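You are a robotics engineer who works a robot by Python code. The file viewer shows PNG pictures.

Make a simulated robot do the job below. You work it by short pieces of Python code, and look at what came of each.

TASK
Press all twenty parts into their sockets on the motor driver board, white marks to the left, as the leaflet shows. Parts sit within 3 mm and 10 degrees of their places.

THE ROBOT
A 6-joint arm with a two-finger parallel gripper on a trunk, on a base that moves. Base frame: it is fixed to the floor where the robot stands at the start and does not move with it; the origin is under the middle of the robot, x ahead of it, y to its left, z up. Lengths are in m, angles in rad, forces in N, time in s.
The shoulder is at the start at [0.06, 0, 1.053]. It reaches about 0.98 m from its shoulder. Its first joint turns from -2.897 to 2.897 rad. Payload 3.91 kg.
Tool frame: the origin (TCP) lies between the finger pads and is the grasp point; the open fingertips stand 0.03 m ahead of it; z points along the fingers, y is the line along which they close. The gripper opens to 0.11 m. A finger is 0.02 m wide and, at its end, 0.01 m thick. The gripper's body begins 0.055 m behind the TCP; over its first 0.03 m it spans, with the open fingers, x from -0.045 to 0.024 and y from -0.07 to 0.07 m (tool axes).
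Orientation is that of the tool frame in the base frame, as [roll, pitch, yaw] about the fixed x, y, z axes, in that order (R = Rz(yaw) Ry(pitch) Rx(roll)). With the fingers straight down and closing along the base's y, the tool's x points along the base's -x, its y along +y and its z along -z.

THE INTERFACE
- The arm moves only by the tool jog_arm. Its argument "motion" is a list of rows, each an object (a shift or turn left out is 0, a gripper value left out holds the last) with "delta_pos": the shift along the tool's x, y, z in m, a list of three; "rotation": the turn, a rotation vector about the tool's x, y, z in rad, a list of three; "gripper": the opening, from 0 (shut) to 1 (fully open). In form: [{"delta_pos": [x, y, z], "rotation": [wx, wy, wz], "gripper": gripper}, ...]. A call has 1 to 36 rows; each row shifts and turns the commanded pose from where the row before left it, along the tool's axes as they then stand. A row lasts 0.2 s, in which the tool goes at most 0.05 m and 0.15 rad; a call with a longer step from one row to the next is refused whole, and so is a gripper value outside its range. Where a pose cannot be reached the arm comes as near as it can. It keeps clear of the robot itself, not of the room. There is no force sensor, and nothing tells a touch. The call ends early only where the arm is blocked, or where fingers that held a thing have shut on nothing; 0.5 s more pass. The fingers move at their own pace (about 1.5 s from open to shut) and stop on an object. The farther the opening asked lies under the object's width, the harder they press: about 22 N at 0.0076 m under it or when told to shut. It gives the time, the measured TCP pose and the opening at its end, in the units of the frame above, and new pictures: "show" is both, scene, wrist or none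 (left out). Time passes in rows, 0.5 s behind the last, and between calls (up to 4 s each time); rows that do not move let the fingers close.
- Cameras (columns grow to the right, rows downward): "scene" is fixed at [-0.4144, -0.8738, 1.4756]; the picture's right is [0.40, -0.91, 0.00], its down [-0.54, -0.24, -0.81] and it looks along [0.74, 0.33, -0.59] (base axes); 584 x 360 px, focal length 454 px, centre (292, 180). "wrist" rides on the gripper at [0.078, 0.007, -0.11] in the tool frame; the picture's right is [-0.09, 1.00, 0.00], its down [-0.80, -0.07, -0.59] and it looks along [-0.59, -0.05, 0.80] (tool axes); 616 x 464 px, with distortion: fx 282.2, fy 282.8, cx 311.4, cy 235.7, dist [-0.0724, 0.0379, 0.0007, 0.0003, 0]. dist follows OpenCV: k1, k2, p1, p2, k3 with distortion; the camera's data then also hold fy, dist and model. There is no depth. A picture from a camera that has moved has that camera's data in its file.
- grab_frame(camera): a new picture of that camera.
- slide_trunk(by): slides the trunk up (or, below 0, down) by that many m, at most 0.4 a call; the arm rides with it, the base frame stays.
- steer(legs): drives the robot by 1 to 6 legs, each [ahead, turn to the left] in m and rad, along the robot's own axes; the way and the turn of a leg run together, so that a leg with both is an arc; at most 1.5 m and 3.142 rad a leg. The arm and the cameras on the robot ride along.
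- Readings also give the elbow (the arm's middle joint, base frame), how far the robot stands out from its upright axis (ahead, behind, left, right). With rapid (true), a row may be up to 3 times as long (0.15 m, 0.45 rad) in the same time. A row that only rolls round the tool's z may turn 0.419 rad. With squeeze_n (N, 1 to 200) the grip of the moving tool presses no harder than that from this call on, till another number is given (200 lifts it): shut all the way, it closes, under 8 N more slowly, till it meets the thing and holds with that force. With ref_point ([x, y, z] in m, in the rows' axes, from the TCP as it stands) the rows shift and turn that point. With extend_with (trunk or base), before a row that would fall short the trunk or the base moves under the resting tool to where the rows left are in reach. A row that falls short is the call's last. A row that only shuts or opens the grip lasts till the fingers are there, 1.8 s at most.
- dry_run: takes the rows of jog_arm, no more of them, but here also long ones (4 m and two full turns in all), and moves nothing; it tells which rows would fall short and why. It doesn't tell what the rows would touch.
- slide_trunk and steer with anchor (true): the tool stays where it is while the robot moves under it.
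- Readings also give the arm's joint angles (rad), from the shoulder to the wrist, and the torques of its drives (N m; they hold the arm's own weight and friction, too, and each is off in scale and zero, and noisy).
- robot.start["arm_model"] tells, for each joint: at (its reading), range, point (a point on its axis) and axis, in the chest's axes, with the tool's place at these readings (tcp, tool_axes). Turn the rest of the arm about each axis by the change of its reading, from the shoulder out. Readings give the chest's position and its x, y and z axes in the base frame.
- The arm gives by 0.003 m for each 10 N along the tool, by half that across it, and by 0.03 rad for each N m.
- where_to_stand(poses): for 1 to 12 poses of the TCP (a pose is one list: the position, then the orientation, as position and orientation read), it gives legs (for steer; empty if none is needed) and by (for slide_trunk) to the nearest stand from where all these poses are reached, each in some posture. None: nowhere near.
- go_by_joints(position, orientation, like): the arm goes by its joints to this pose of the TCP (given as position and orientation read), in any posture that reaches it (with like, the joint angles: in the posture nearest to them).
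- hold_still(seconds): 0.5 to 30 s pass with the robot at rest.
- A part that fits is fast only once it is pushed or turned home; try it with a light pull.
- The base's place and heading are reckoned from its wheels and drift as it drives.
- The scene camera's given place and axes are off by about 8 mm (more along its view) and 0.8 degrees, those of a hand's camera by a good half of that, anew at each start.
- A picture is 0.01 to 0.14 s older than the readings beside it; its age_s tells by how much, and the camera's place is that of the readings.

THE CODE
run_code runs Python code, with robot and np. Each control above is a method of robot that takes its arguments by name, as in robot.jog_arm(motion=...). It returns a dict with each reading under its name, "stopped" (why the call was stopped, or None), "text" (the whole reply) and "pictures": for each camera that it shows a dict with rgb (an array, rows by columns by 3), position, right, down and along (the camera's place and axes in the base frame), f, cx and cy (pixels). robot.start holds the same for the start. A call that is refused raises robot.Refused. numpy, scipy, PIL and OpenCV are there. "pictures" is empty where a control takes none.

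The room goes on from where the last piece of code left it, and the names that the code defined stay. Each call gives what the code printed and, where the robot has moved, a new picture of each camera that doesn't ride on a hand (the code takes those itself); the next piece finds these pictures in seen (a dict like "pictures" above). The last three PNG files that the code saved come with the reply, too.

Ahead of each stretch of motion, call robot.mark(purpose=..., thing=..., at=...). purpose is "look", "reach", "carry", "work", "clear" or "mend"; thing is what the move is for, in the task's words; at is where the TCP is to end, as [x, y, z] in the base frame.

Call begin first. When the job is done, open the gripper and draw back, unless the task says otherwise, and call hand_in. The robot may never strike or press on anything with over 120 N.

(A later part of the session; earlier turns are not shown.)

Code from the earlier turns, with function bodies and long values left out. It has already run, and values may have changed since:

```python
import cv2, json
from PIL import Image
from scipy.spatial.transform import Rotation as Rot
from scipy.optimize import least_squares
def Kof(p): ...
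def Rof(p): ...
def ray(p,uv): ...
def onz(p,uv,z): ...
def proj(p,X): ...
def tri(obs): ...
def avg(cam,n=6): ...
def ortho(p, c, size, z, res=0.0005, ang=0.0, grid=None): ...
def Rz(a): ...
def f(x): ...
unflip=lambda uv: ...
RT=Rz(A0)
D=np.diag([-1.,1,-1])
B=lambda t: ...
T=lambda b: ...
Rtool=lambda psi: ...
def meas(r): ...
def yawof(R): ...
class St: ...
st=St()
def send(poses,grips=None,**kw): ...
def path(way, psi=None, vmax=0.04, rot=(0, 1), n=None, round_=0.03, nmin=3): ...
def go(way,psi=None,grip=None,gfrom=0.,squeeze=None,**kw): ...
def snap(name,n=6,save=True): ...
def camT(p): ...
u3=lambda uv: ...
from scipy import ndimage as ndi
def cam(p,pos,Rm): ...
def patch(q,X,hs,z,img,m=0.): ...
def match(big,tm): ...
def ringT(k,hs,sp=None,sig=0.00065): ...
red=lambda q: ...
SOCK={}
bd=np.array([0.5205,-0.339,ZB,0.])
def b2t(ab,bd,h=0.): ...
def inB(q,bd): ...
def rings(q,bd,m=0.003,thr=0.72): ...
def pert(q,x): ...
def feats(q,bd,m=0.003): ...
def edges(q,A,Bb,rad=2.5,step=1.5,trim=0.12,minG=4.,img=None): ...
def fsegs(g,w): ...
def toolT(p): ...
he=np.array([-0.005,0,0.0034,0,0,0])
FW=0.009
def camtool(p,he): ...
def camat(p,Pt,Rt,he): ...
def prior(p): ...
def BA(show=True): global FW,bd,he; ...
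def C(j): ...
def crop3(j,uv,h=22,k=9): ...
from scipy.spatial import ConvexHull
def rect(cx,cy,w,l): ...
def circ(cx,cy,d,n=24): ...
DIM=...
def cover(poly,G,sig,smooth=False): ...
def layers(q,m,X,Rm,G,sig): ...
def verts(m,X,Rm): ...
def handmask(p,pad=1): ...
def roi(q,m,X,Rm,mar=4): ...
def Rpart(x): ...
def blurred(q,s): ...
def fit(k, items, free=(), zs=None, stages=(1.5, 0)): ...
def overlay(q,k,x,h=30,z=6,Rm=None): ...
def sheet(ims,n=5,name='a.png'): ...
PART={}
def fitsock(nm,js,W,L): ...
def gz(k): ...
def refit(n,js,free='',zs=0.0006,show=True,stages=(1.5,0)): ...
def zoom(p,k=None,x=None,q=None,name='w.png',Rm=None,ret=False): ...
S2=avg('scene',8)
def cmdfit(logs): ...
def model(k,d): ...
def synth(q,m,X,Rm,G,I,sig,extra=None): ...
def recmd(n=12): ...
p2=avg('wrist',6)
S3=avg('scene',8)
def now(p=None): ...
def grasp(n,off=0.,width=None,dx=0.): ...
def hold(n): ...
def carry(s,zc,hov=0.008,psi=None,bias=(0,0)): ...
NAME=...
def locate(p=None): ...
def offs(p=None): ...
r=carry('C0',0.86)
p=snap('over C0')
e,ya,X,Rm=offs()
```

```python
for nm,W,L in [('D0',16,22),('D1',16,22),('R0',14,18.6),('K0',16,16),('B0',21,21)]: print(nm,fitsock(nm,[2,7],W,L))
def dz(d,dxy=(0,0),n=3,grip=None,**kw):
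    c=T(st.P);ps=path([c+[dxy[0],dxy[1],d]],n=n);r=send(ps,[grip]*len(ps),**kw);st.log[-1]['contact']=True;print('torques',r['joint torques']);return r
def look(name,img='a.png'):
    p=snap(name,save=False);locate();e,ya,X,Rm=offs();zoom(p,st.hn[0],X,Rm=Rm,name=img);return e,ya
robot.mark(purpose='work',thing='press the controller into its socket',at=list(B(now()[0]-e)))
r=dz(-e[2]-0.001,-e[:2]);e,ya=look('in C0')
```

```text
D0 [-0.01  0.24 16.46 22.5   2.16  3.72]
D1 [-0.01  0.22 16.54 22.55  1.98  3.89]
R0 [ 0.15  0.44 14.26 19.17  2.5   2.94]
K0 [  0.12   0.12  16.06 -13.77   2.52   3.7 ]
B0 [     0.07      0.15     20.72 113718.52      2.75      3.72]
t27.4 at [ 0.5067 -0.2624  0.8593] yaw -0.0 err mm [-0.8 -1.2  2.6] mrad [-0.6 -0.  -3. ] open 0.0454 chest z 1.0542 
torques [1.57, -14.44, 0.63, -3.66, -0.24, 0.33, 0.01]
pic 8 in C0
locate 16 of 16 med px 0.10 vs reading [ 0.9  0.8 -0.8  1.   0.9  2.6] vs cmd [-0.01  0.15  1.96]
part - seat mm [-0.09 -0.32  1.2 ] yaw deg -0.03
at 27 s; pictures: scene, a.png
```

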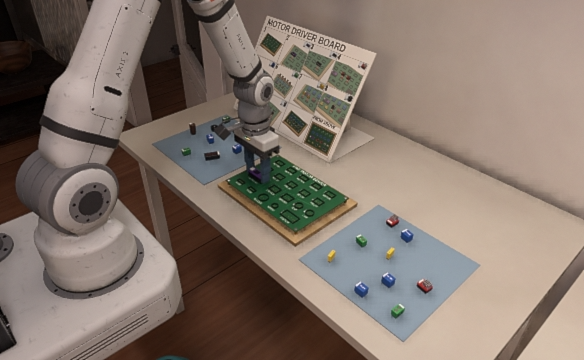

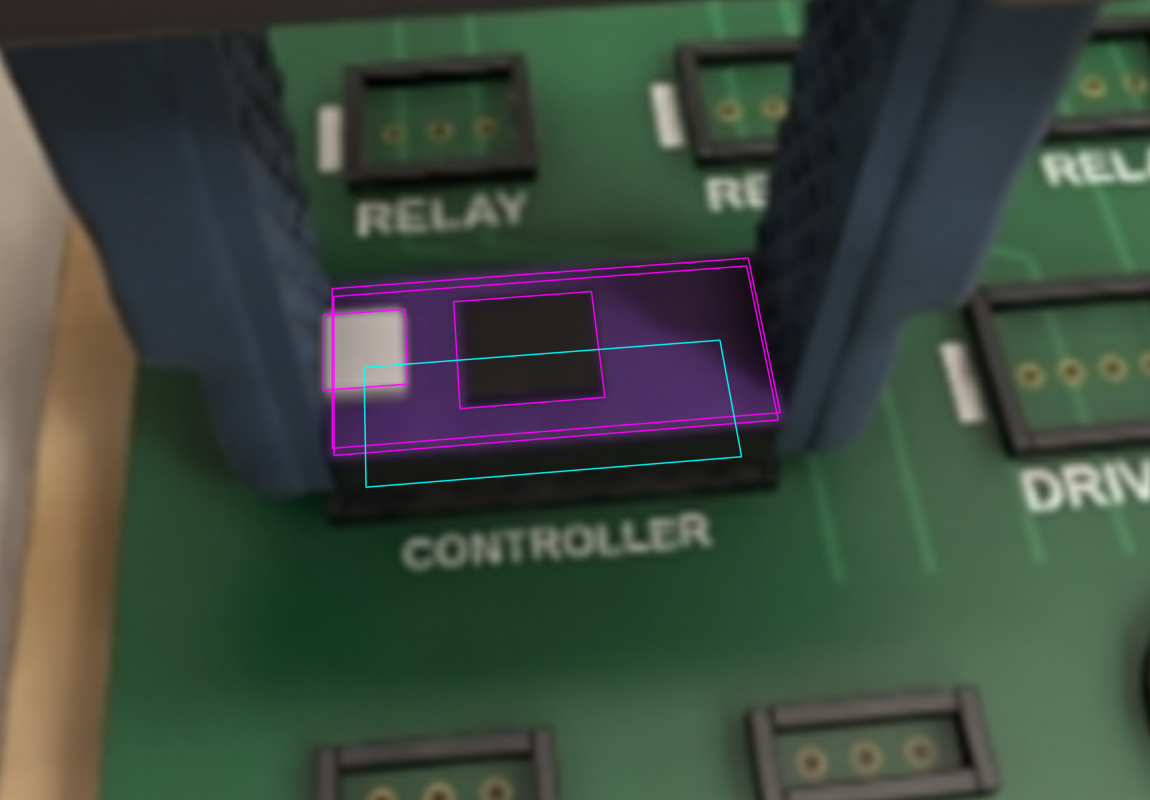

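```python
def slip(p=None):
    # shift of the held part's top in the picture since the grip, as mm along the fingers
    p=st.pics[-1] if p is None else p;k=st.hn[0];q=camtool(p,he);m=model(k,DIM[k])
    v=proj(q,np.vstack([np.c_[P_*.93,np.full(len(P_),b)] for P_,a,b in m[1:]])/1000@st.hR.T+st.hp)
    M=np.zeros(p['rgb'].shape[:2],np.uint8);cv2.fillConvexPoly(M,np.round(v[ConvexHull(v).vertices]).astype(np.int32),1);M|=np.roll(M,-3,0);y,x=np.nonzero(M)
    I0=st.hpic['rgb'][y,x].astype(float);im=p['rgb'].astype(float);g=np.c_[x-x.mean(),y-y.mean()]/20
    def f(d):
        I=np.stack([ndi.map_coordinates(im[100:300,180:440,c],[y+d[1]-100,x+d[0]-180],order=3) for c in range(3)],1);o=[]
        for c in range(3):
            A=np.c_[I[:,c],I[:,c:c+1]*g,np.ones(len(I))];o.append(A@np.linalg.lstsq(A,I0[:,c],rcond=None)[0]-I0[:,c])
        return np.concatenate(o)
    s=min([least_squares(f,[0.01,a],loss='soft_l1',f_scale=4) for a in(0.01,2.5)],key=lambda s:s.cost);c=st.hp-[0,0,DIM[k]['H']/1000]
    J=np.array([proj(q,c+d)[0]-proj(q,c)[0] for d in([0,.001,0],[0,0,-.001])]).T;d=np.linalg.solve(J,s.x)
    print('slip (side, up) mm',d.round(2),'rms %.1f'%np.sqrt(np.mean(s.fun**2)));return d
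slip(st.pics[7]);slip()
r=dz(-0.004);e,ya=look('press C0');slip()
```

```text
slip (side, up) mm [-0.04  0.14] rms 4.3
slip (side, up) mm [-0.03  0.13] rms 4.2
t28.2 at [ 0.5067 -0.2624  0.8593] yaw -0.0 err mm [-0.8 -1.2  6.6] mrad [-0.6 -0.  -3. ] open 0.0454 chest z 1.0538 
torques [0.16, -9.36, 0.44, -3.6, -0.08, -0.13, 0.08]
pic 9 press C0
locate 16 of 16 med px 0.10 vs reading [ 0.8  0.8 -0.8  1.   0.8  2.5] vs cmd [-0.01  0.16  5.95]
part - seat mm [-0.09 -0.32  1.19] yaw deg -0.03
slip (side, up) mm [-0.02  0.14] rms 4.3
at 28 s; pictures: scene, a.png
```

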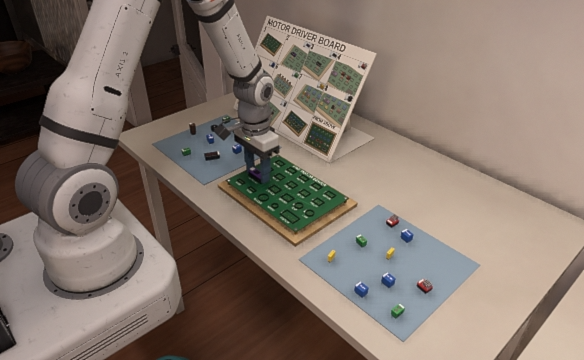

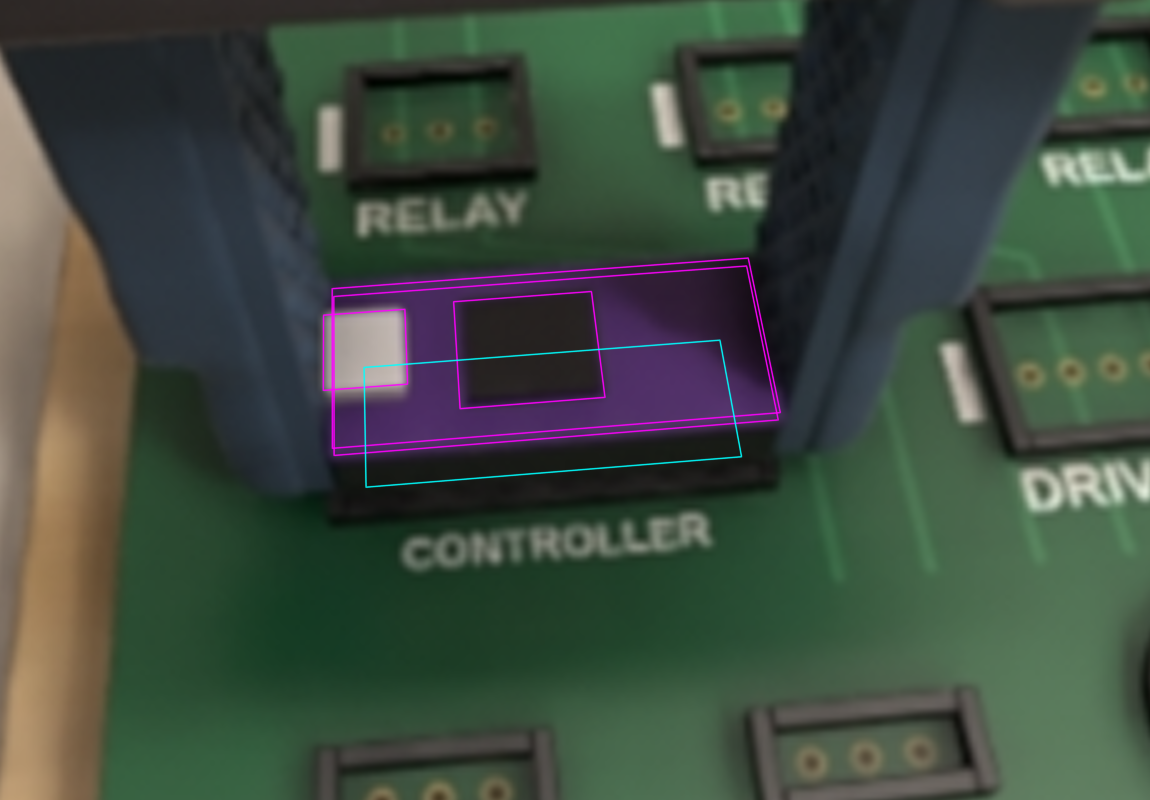

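```python
robot.mark(purpose='work',thing='try the controller with a light pull',at=list(B(now()[0])))
r=dz(0.0060+0.0015);e,ya=look('pull C0');slip()
```

```text
t29.4 at [ 0.5065 -0.2614  0.8598] yaw -0.0 err mm [-1.  -0.2 -0.4] mrad [-1.6 -0.  -3. ] open 0.0454 chest z 1.0514 
torques [0.42, -17.79, 0.41, -6.17, -0.01, 0.18, 0.0]
pic 10 pull C0
locate 16 of 16 med px 0.11 vs reading [ 1.3  0.4 -0.7  0.7  0.7  1.4] vs cmd [ 0.32  0.27 -0.02]
part - seat mm [ 0.19 -0.28  2.72] yaw deg -0.04
slip (side, up) mm [-0.03  0.15] rms 4.3
at 29 s; pictures: scene, a.png
```

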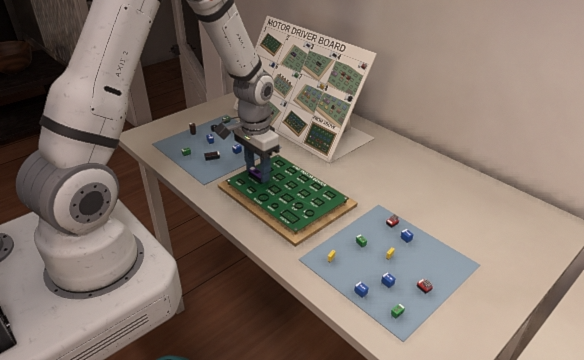

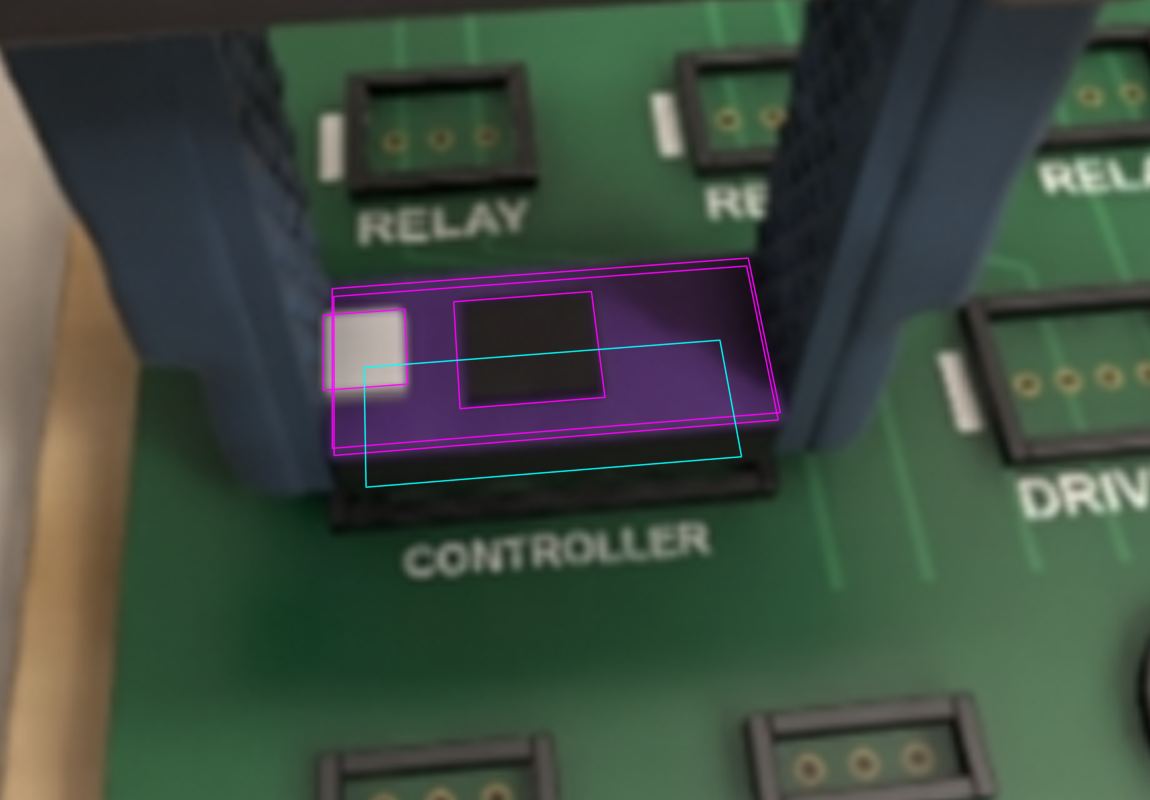

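```python
BA(False);print(he*1000,bd*1000)
def prof(j,A,Bb,nrm,z,rng=0.008):
    q=C(j);t=np.linspace(0,1,120);s=np.arange(-rng,rng,0.0001)
    X=(np.array(A)+(np.array(Bb)-A)*t[:,None])[:,None]+s[None,:,None]*np.array(nrm);X=np.dstack([X,np.full(X.shape[:2],z)])
    uv=proj(q,X.reshape(-1,3)).reshape(*X.shape[:2],2).astype(np.float32);hm=handmask(q,4).astype(np.float32)
    ok=cv2.remap(hm,uv[...,0],uv[...,1],cv2.INTER_LINEAR,borderValue=1).max(1)==0
    if ok.sum()<10: return None
    I=cv2.remap(q['rgb'].astype(np.float32),uv[...,0],uv[...,1],cv2.INTER_CUBIC)[ok].mean(0);return s,I
import matplotlib;matplotlib.use('Agg')
```

```text
[-4.0388  0.9268  2.9147  2.3427 -6.4131  0.5583] [ 526.1538 -339.1873  822.1605    0.4137]
Traceback (most recent call last):
  File "code30", line 10, in <module>
    import matplotlib;matplotlib.use('Agg')
    ^^^^^^^^^^^^^^^^^
ModuleNotFoundError: No module named 'matplotlib'
at 29 s; pictures: none, as the robot has not moved
```

```python
rows=[]
for nm,A,Bb,nr in [('Rleft',(0.50,-0.509),(0.62,-0.509),(0,1)),('Rright',(0.56,-0.766),(0.64,-0.766),(0,-1)),('Lright',(0.50,-0.169),(0.60,-0.169),(0,-1)),('Rfar',(0.667,-0.55),(0.667,-0.72),(1,0))]:
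    for j in range(8):
        o=prof(j,A,Bb,nr,0.7995)
        if o is None: continue
        s,I=o;c=I[:,0]-I[:,2];g=np.gradient(ndi.gaussian_filter1d(c,3));gl=np.gradient(ndi.gaussian_filter1d(I.sum(1),3))
        cp=C(j)['position'];sl=((np.mean([A,Bb],0)-cp[:2])@nr)/(cp[2]-0.7995)
        print(nm,j,'slope %.2f'%sl,'chroma edge %.2f'%(s[g.argmax()]*1000),'fall %.2f (%.1f)'%(s[gl.argmin()]*1000,gl.min()),'rise %.2f (%.1f)'%(s[gl.argmax()]*1000,gl.max()))
def br(j): 
    im=st.pics[j]['rgb'][150:200,255:365][::-1,::-1].astype(np.float32);return np.clip(cv2.resize(im,None,fx=9,fy=9,interpolation=cv2.INTER_CUBIC)*5-60,0,255).astype(np.uint8)
Image.fromarray(np.vstack([np.hstack([br(6),br(7)]),np.hstack([br(9),br(10)])])).save('a.png')
```

```text
Rleft 0 slope -0.78 chroma edge 0.20 fall -1.40 (-7.4) rise 1.60 (8.5)
Rleft 1 slope -0.75 chroma edge 0.40 fall -0.80 (-13.4) rise 1.50 (12.5)
Rleft 2 slope -0.22 chroma edge -0.30 fall -1.30 (-6.7) rise 0.70 (6.6)
Rleft 3 slope 0.45 chroma edge -0.50 fall -2.00 (-0.9) rise -0.10 (3.9)
Rleft 7 slope -1.48 chroma edge 1.80 fall -0.20 (-16.2) rise 2.70 (14.7)
Rright 2 slope 1.22 chroma edge 3.40 fall 6.70 (-0.2) rise 3.50 (2.9)
Rright 4 slope 0.40 chroma edge 2.90 fall 1.60 (-0.5) rise 3.10 (5.3)
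Lright 0 slope -0.11 chroma edge -0.00 fall -1.60 (-1.1) rise 0.60 (2.7)
Lright 1 slope -0.54 chroma edge 0.50 fall -0.80 (-8.1) rise 1.10 (9.4)
Lright 2 slope -1.09 chroma edge 1.30 fall -0.30 (-10.5) rise 2.00 (11.8)
Lright 7 slope -0.48 chroma edge 0.30 fall -0.70 (-11.3) rise 0.80 (11.7)
Rfar 0 slope 0.62 chroma edge 1.20 fall -3.10 (-0.2) rise 1.50 (2.9)
Rfar 1 slope 0.90 chroma edge 0.80 fall 5.50 (-0.2) rise 1.20 (3.2)
Rfar 4 slope 0.59 chroma edge 2.30 fall 0.90 (-0.7) rise 2.60 (3.9)
Rfar 5 slope 0.98 chroma edge 2.50 fall -6.10 (-1.7) rise 2.60 (3.8)
Rfar 6 slope 1.12 chroma edge 4.00 fall -1.10 (-4.4) rise 4.30 (7.7)
Rfar 7 slope 1.35 chroma edge 1.90 fall -7.70 (-0.2) rise -4.20 (5.4)
at 29 s; pictures: a.png
```

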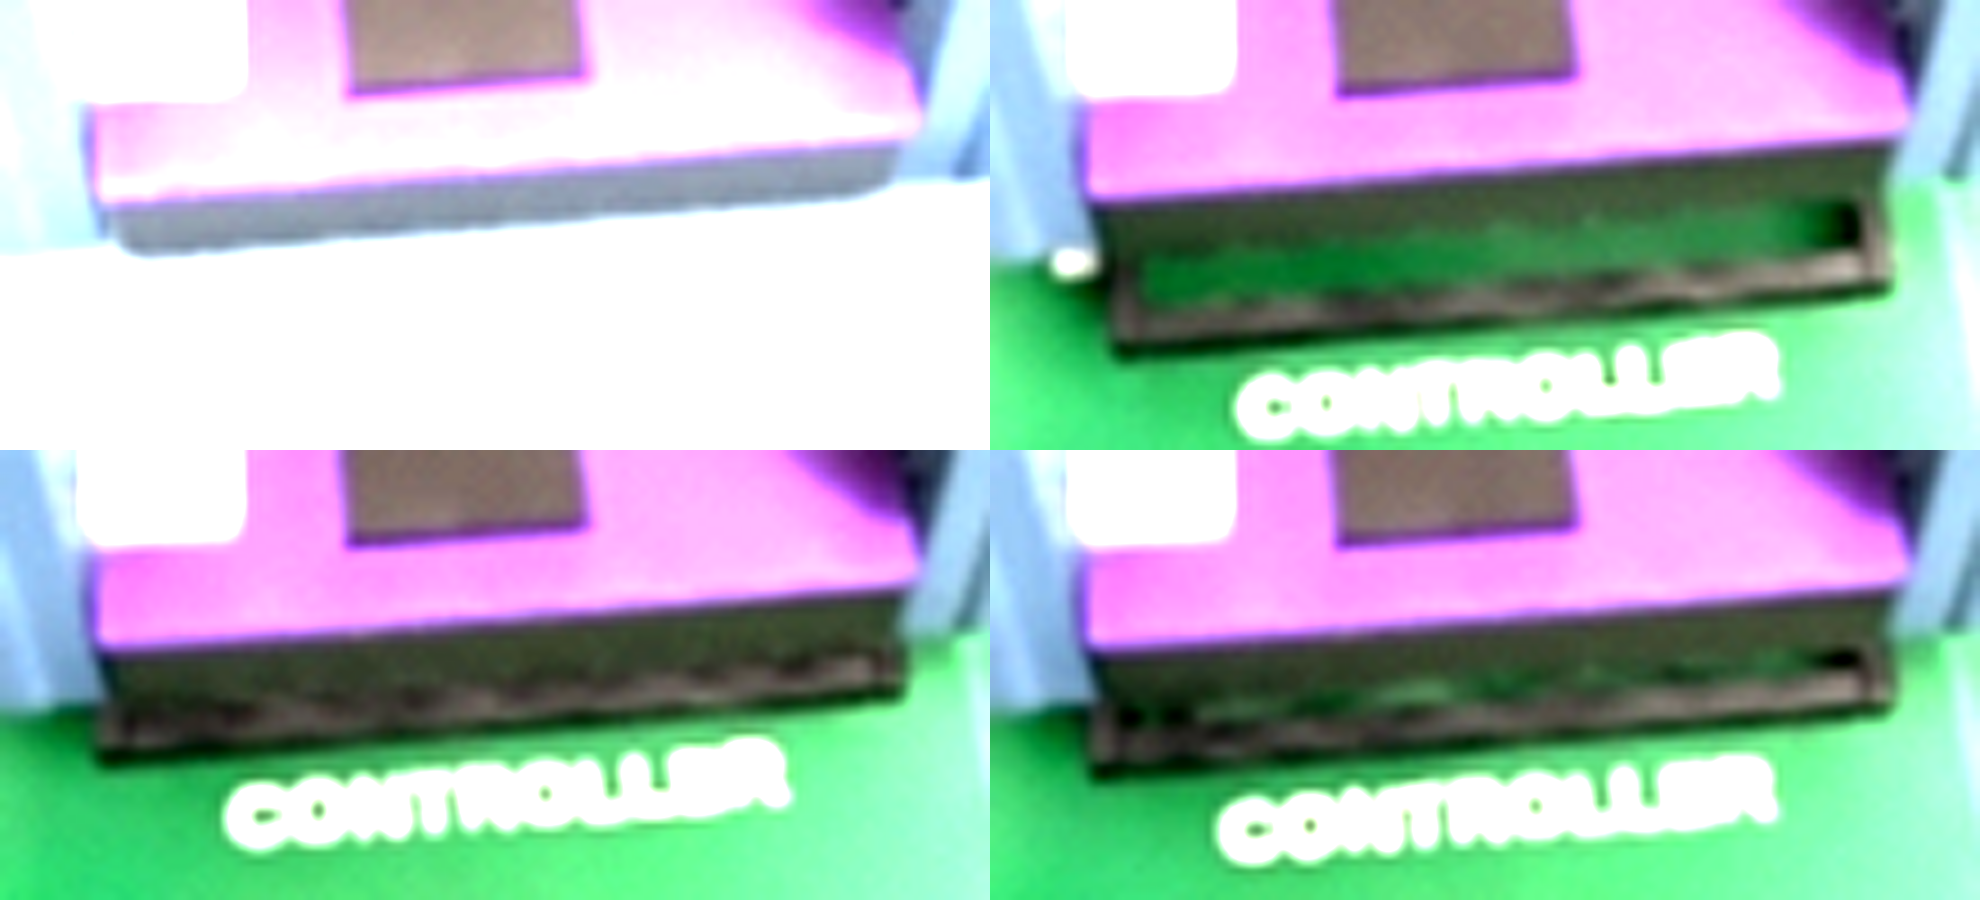

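```python
locate();e,ya,X,Rm=offs();offs(st.pics[9])
robot.mark(purpose='mend',thing='press the controller home again',at=list(B(now(st.pics[9])[0])))
c=T(st.P)
ps=[(B(c+[0,0,z]),st.R) for z in (0.003,0.007,0.008,0.005,0.0,-0.004,-0.008,-0.011)]
r=send(ps);st.log[-1]['contact']=True;print(r['joint torques'])
e,ya=look('press C0');slip()
```

```text
locate 16 of 16 med px 0.11 vs reading [ 0.5 -0.  -0.4  0.1  0.1  0.4] vs cmd [-0.42 -0.16  0.3 ]
part - seat mm [ 0.22 -0.22  2.74] yaw deg -0.17
part - seat mm [-0.06 -0.26  1.24] yaw deg -0.16
t31.2 at [ 0.5072 -0.2605  0.8596] yaw -0.0 err mm [-0.3  0.6 10.4] mrad [-0.6 -0.  -3. ] open 0.0454 chest z 1.0531 
[-0.11, -5.14, 0.63, -2.21, -0.23, -0.46, 0.21]
pic 11 press C0
locate 16 of 16 med px 0.09 vs reading [ 0.5 -0.6  0.1 -0.6 -0.1  1.6] vs cmd [-0.22  0.03  9.79]
part - seat mm [0.46 0.04 1.23] yaw deg -0.18
slip (side, up) mm [-0.02  0.13] rms 4.3
at 31 s; pictures: scene, a.png
```

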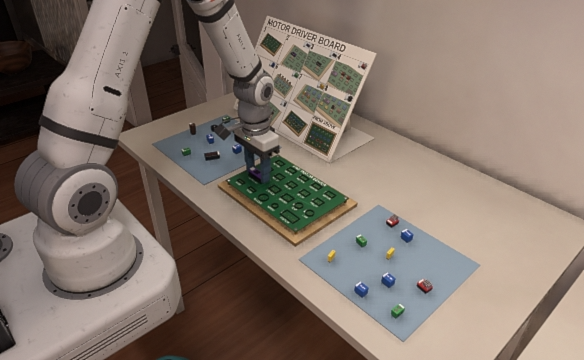

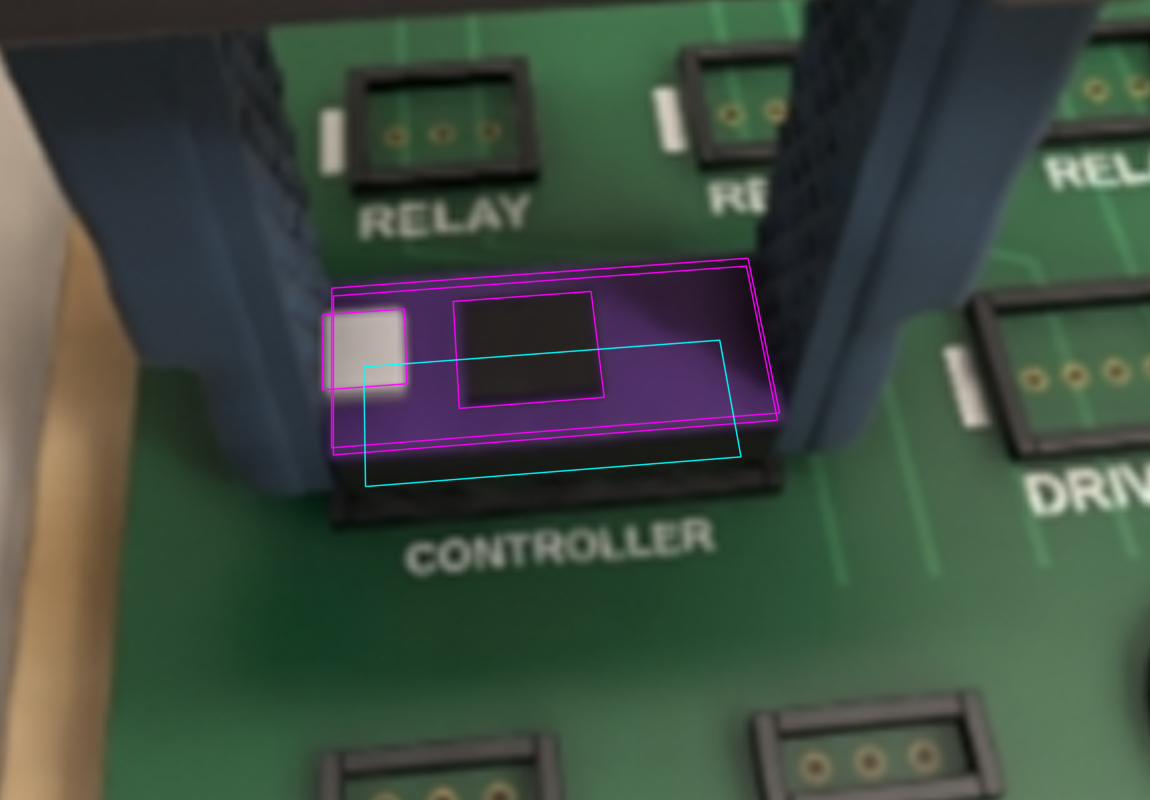

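```python
robot.mark(purpose='work',thing='try the controller with a light pull',at=list(B(now()[0])))
c=T(st.P)
r=send([(B(c+[0,0,z]),st.R) for z in (0.005,0.0085,0.0097,0.0101)]);st.log[-1]['contact']=True;print(r['joint torques'])
e,ya=look('pull C0');slip()
```

```text
t32.1 at [ 0.5073 -0.2605  0.8597] yaw -0.2 err mm [-0.2  0.7  0.4] mrad [-1.6  2.  -5. ] open 0.0454 chest z 1.0521 
[0.85, -18.03, 0.45, -6.39, -0.12, -0.02, -0.02]
pic 12 pull C0
locate 16 of 16 med px 0.09 vs reading [ 0.4 -1.  -0.3 -0.   0.5  1.6] vs cmd [-0.12  0.09 -0.25]
part - seat mm [0.5  0.05 1.29] yaw deg -0.23
slip (side, up) mm [-0.04  0.15] rms 4.2
at 32 s; pictures: scene, a.png
```

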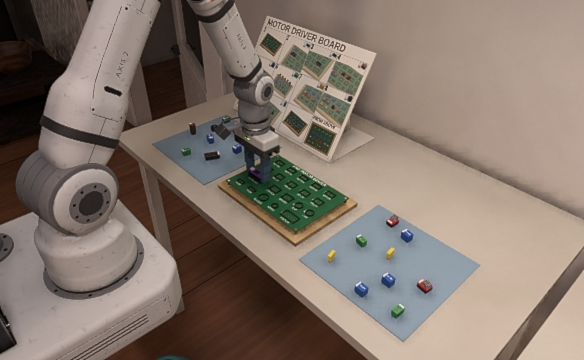

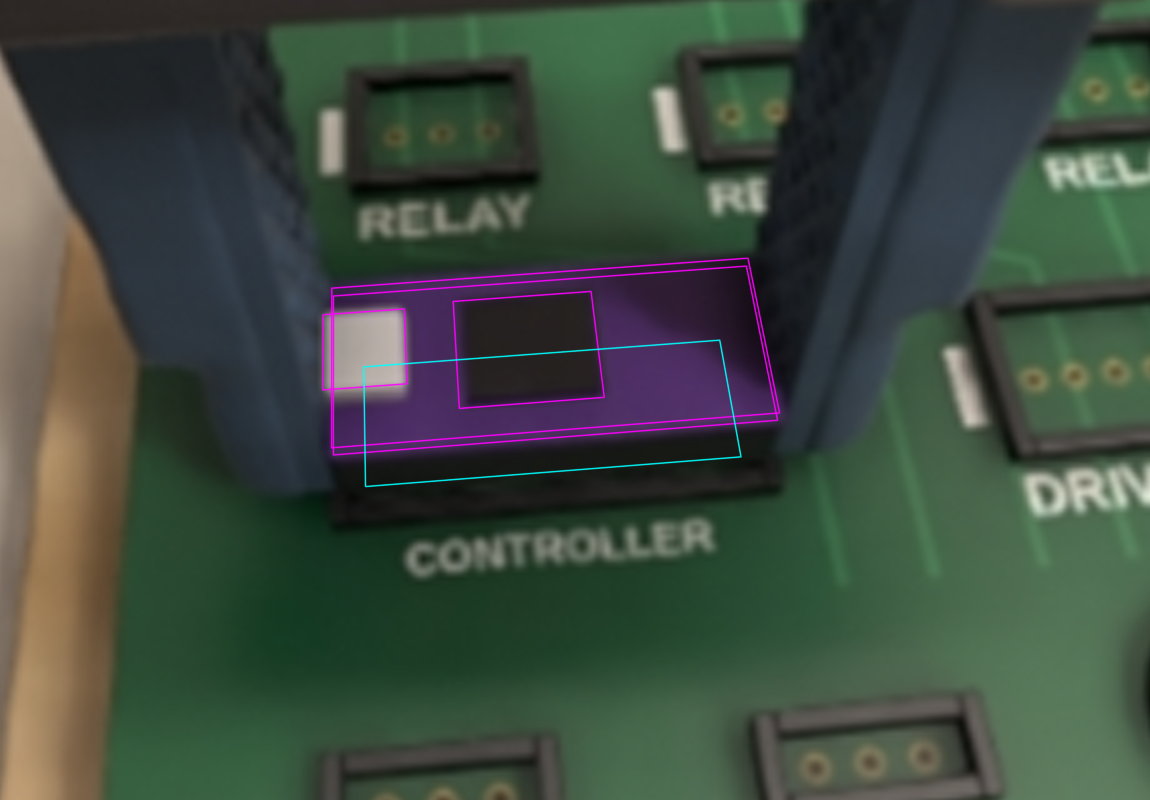

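```python
r=dz(0.0007,n=1)
e,ya=look('pull C0');slip()
```

```text
t32.5 at [ 0.5075 -0.2618  0.8591] yaw -0.0 err mm [-0.  -0.7 -0.9] mrad [-1.6  2.  -3. ] open 0.0454 chest z 1.0523 
torques [0.13, -18.05, 0.49, -6.4, -0.09, 0.16, 0.07]
pic 13 pull C0
locate 16 of 16 med px 0.12 vs reading [ 0.2 -0.6  0.3 -0.1  0.2  0.4] vs cmd [-0.01  0.15 -0.14]
part - seat mm [0.62 0.1  2.1 ] yaw deg -0.18
slip (side, up) mm [-0.04  0.15] rms 4.2
at 33 s; pictures: scene, a.png
```

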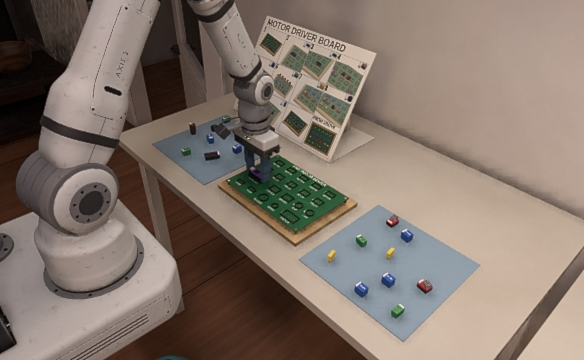

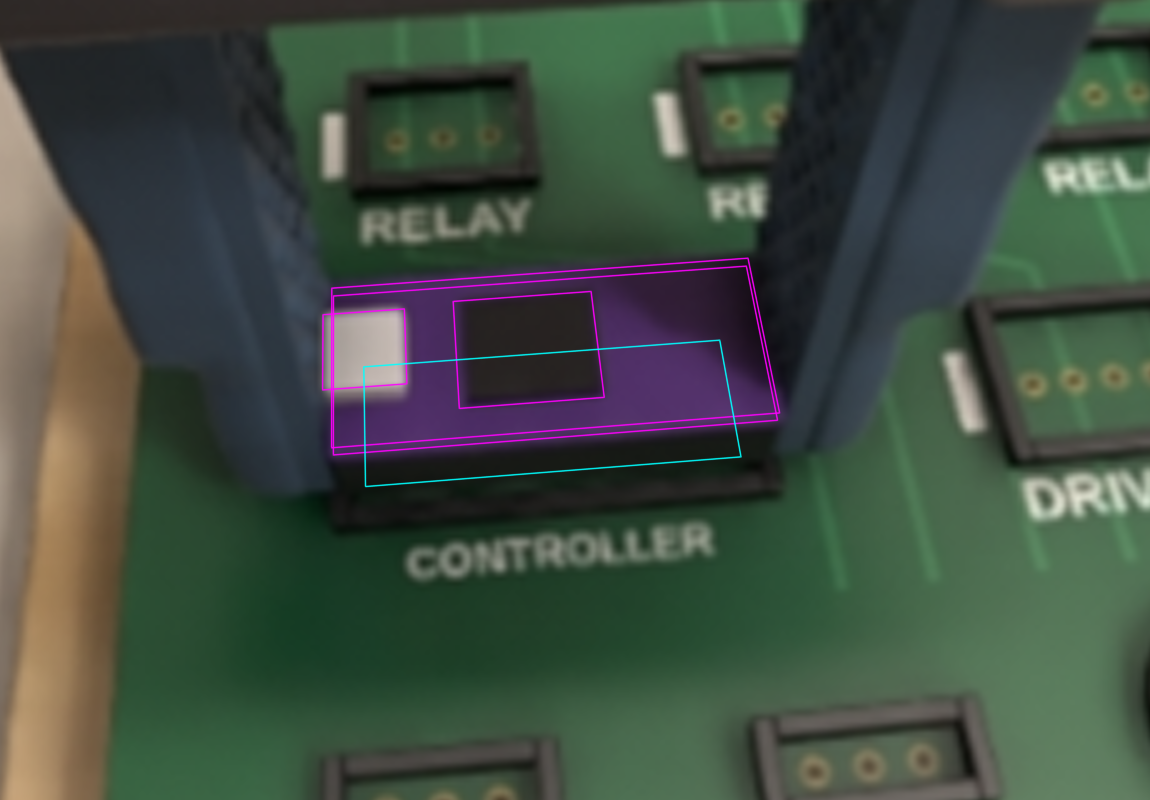

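```python
for j in (2,3,4,5,6,7):
    p=st.pics[j];q=camtool(p,he);out=[]
    for a,b in fsegs(p['open']+0.001,FW):
        t,c,n,w=edges(q,a,b,3)
        if len(t)==0: out.append(None);continue
        X=onz(q,c,0.03);out.append((np.median(X[:,:2],0)*1000).round(2))
    print(j,p['open'],out[1],out[4],'gap-open',None if out[1] is None or out[4] is None else round(out[1][1]-out[4][1]-p['open']*1000,2),'near edge',out[2],out[5])
im=st.pics[4]['rgb'][:300][::-1,::-1]
Image.fromarray((255*(np.hstack([im[20:150,160:290],im[10:140,330:460]])/255.)**.55).astype(np.uint8)).resize((260*7,130*7),Image.BICUBIC).save('a.png')
S4=avg('scene',10);Image.fromarray(S4['rgb'][140:200,225:295]).resize((70*16,60*16),Image.BICUBIC).save('b.png')
```

```text
2 0.1098 [ 0.08 54.87] [  0.16 -54.81] gap-open -0.12 near edge [ 8.51 56.99] [  8.07 -57.47]
3 0.1098 [ 0.05 55.13] [  0.16 -54.8 ] gap-open 0.13 near edge [ 8.87 56.55] [  8.67 -58.12]
4 0.0597 [ 0.03 30.21] [  0.04 -30.06] gap-open 0.57 near edge None [  8.41 -32.85]
5 0.0597 [ 0.03 30.21] [  0.04 -30.06] gap-open 0.57 near edge None [  8.18 -32.88]
6 0.0455 [-0.06 24.03] [ -0.02 -22.62] gap-open 1.15 near edge [ 7.36 23.8 ] [  7.57 -25.36]
7 0.0454 [-0.06 24.02] [ -1.4  -22.12] gap-open 0.74 near edge [ 7.22 23.76] [  7.35 -24.85]
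at 33 s; pictures: a.png, b.png
```

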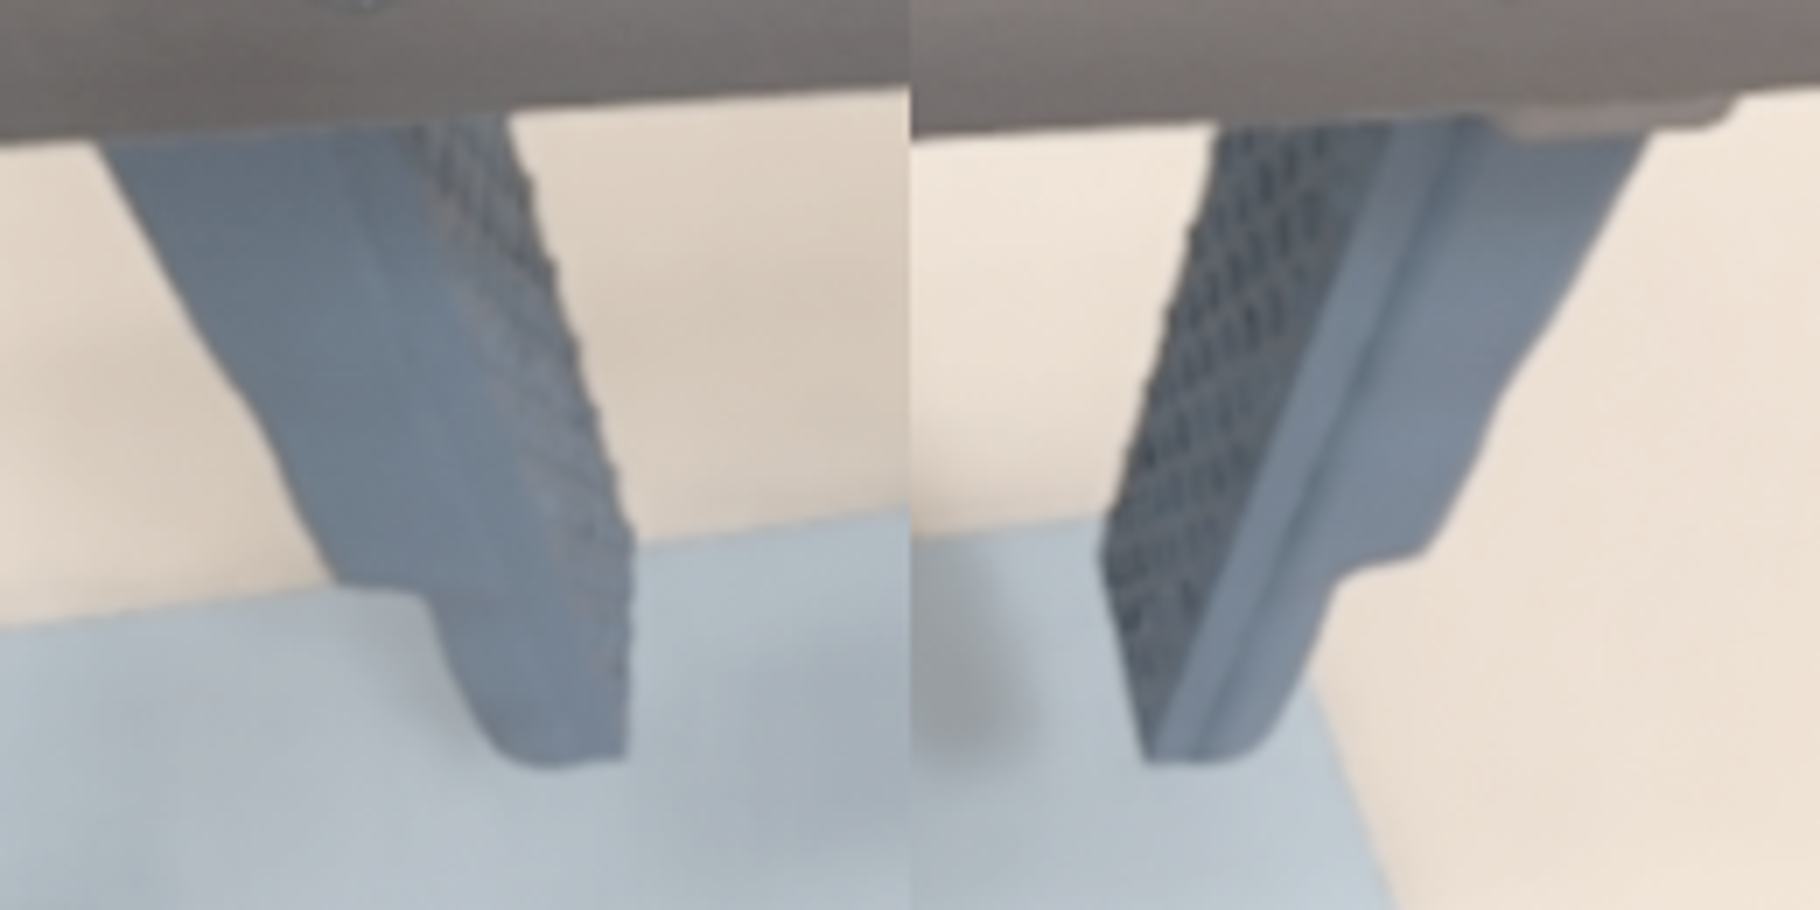

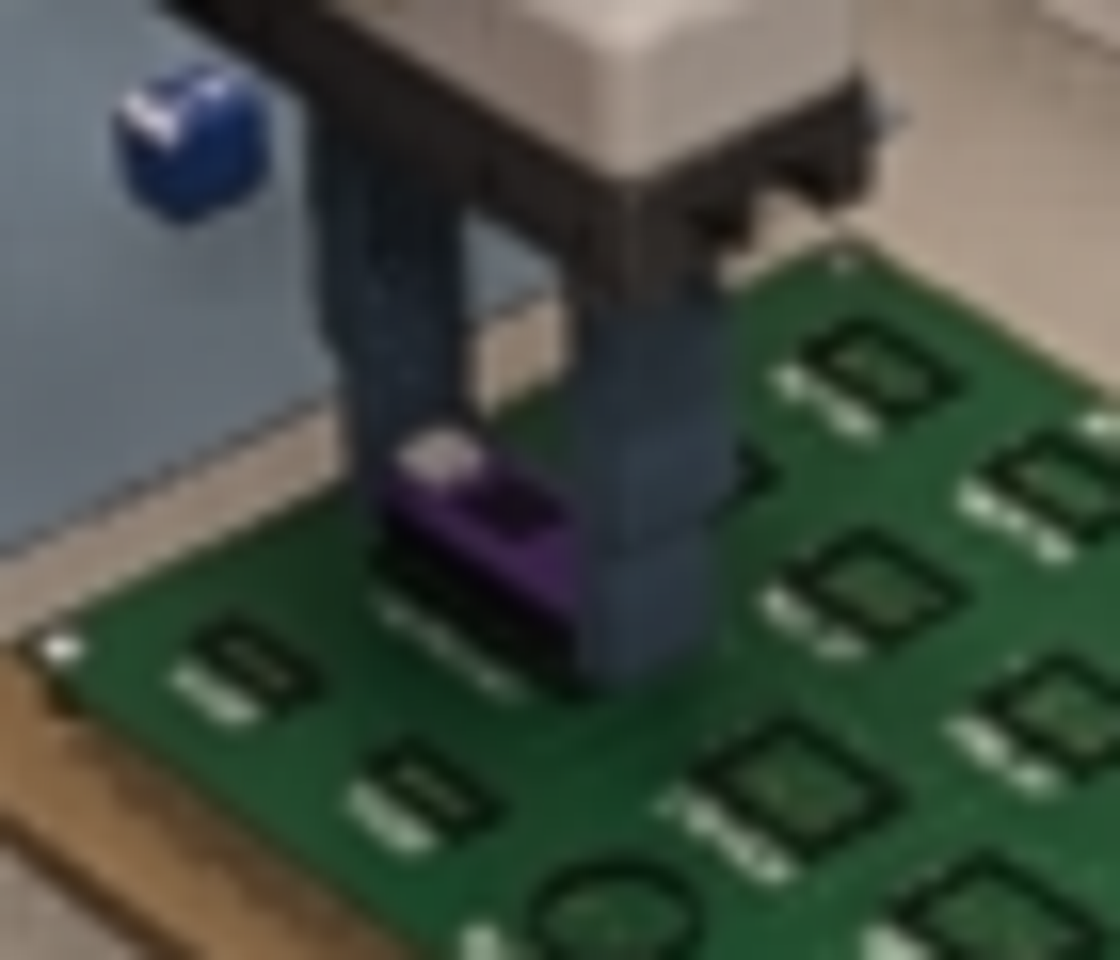

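```python
robot.mark(purpose='mend',thing='grip the controller higher and press it home',at=list(B(now()[0]+[0,0,0.002])))
c=T(st.P)
r=send([(B(c),st.R),(B(c+[0,0,0.002]),st.R),(B(c+[0,0,0.002]),st.R),(B(c+[0,0,0.002]),st.R)],[0.051,None,None,0.033]);st.log[-1]['contact']=True;print(r['joint torques'])
e,ya=look('regrip C0');slip()
```

```text
t34.1 at [ 0.5071 -0.2603  0.8607] yaw -0.0 err mm [-0.4  0.8 -1.3] mrad [-1.6 -0.  -3. ] open 0.0454 chest z 1.0523 
[0.06, -17.61, 0.91, -6.35, -0.02, 0.14, 0.06]
pic 14 regrip C0
locate 17 of 17 med px 0.11 vs reading [ 0.8 -0.6  0.3 -0.5  0.1  0.7] vs cmd [ 0.58  0.29 -0.58]
part - seat mm [1.25 0.22 3.66] yaw deg -0.16
slip (side, up) mm [-0.28 -4.61] rms 4.7
at 34 s; pictures: scene, a.png
```

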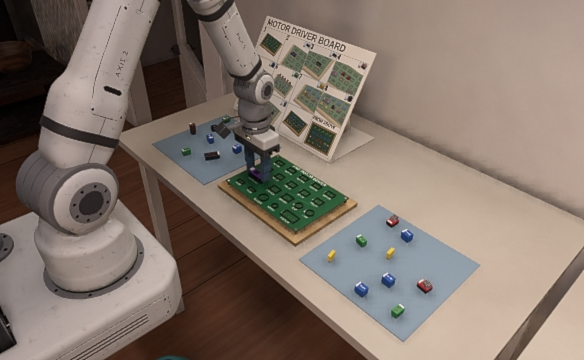

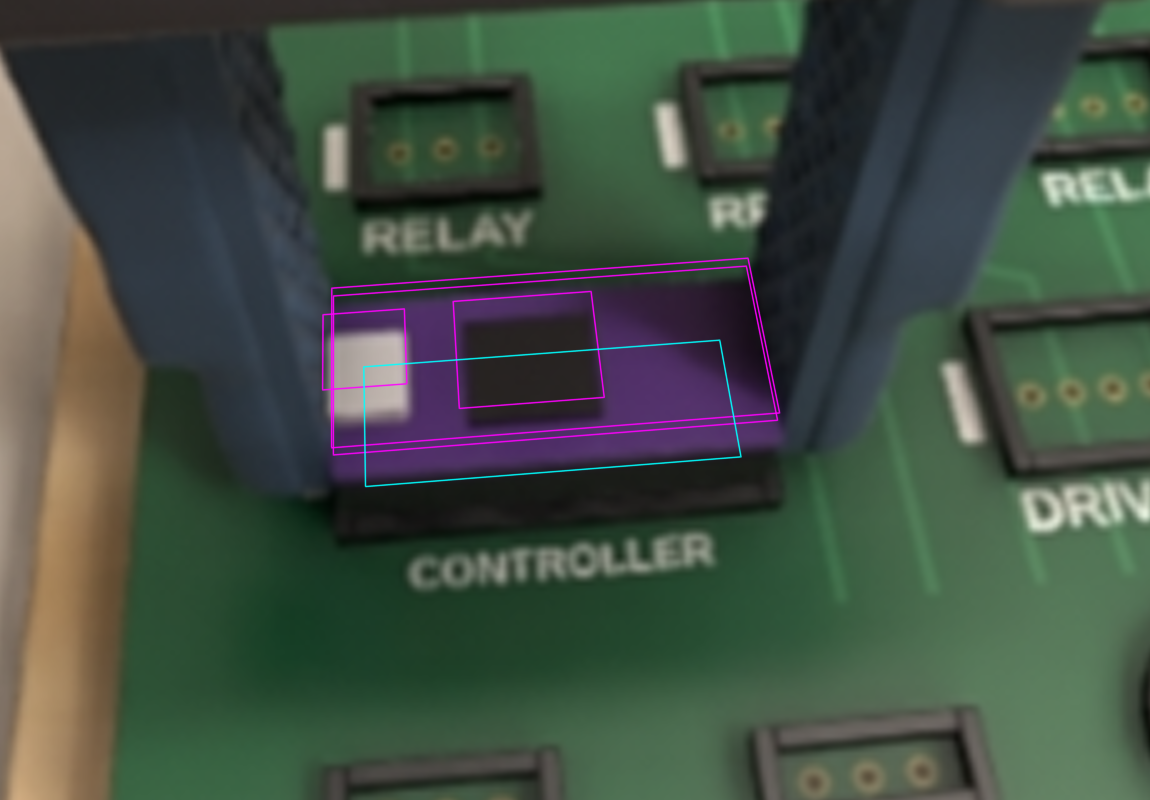

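```python
PART['Ca']=np.r_[b2t(SOCK['C0'],bd)[0]+[0.0005,0,0.0002],bd[3]];hold('Ca')
r=dz(-0.0055);e,ya=look('press C0');slip()
```

```text
in hand [ 1.45 -0.22 39.05] -0.02
t34.8 at [ 0.5075 -0.2613  0.8611] yaw -0.0 err mm [ 0.  -0.1  4.6] mrad [-1.6 -0.  -3. ] open 0.0454 chest z 1.0525 
torques [1.06, -13.21, 0.51, -3.93, -0.16, 0.4, -0.02]
pic 15 press C0
locate 16 of 17 med px 0.12 vs reading [ 0.8 -0.  -0.5 -0.5 -0.6  0.8] vs cmd [0.59 0.03 3.78]
part - seat mm [ 0.55 -0.24 -0.94] yaw deg -0.01
slip (side, up) mm [ 0.01 -0.01] rms 0.8
at 35 s; pictures: scene, a.png
```

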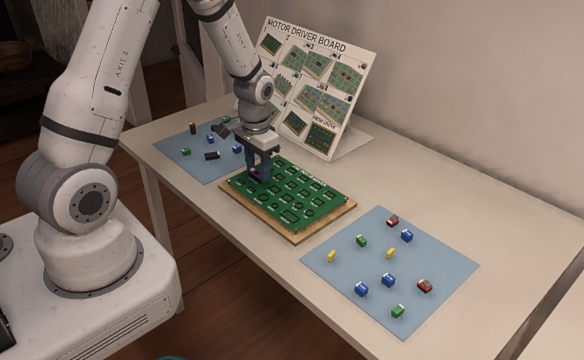

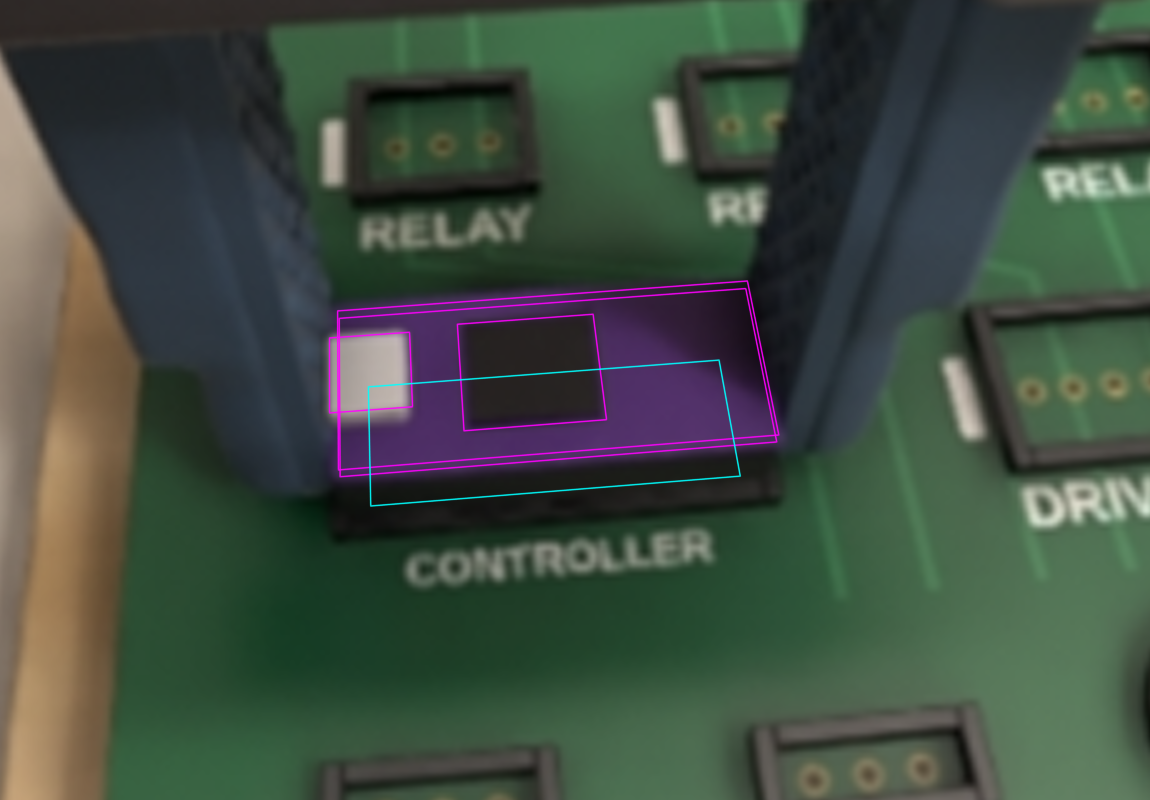

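```python
def pull(extra=0.001):
    p=st.pics[-1];over=(p['tP']-T(p['cP']))[2]+0.0002+extra;c=T(st.P)
    robot.mark(purpose='work',thing='try the %s with a light pull'%NAME[st.s[0]],at=list(B(now()[0])))
    r=send([(B(c+[0,0,over*f]),st.R) for f in (0.55,0.9,1)]);st.log[-1]['contact']=True;print('torques',r['joint torques'])
    return look('pull '+st.s)
e,ya=pull();slip()
```

```text
t35.6 at [ 0.5075 -0.2613  0.8612] yaw 0.1 err mm [ 0.  -0.1 -0.3] mrad [-3.6 -1.  -1. ] open 0.0454 chest z 1.0526 
torques [0.44, -19.5, 0.45, -4.23, -0.16, 1.25, 0.08]
pic 16 pull C0
locate 16 of 17 med px 0.10 vs reading [ 0.8 -0.  -0.7  0.4 -0.1 -0.1] vs cmd [ 0.58  0.01 -1.24]
part - seat mm [ 0.55 -0.26 -0.98] yaw deg -0.01
slip (side, up) mm [ 0.01 -0.01] rms 0.8
at 36 s; pictures: scene, a.png
```

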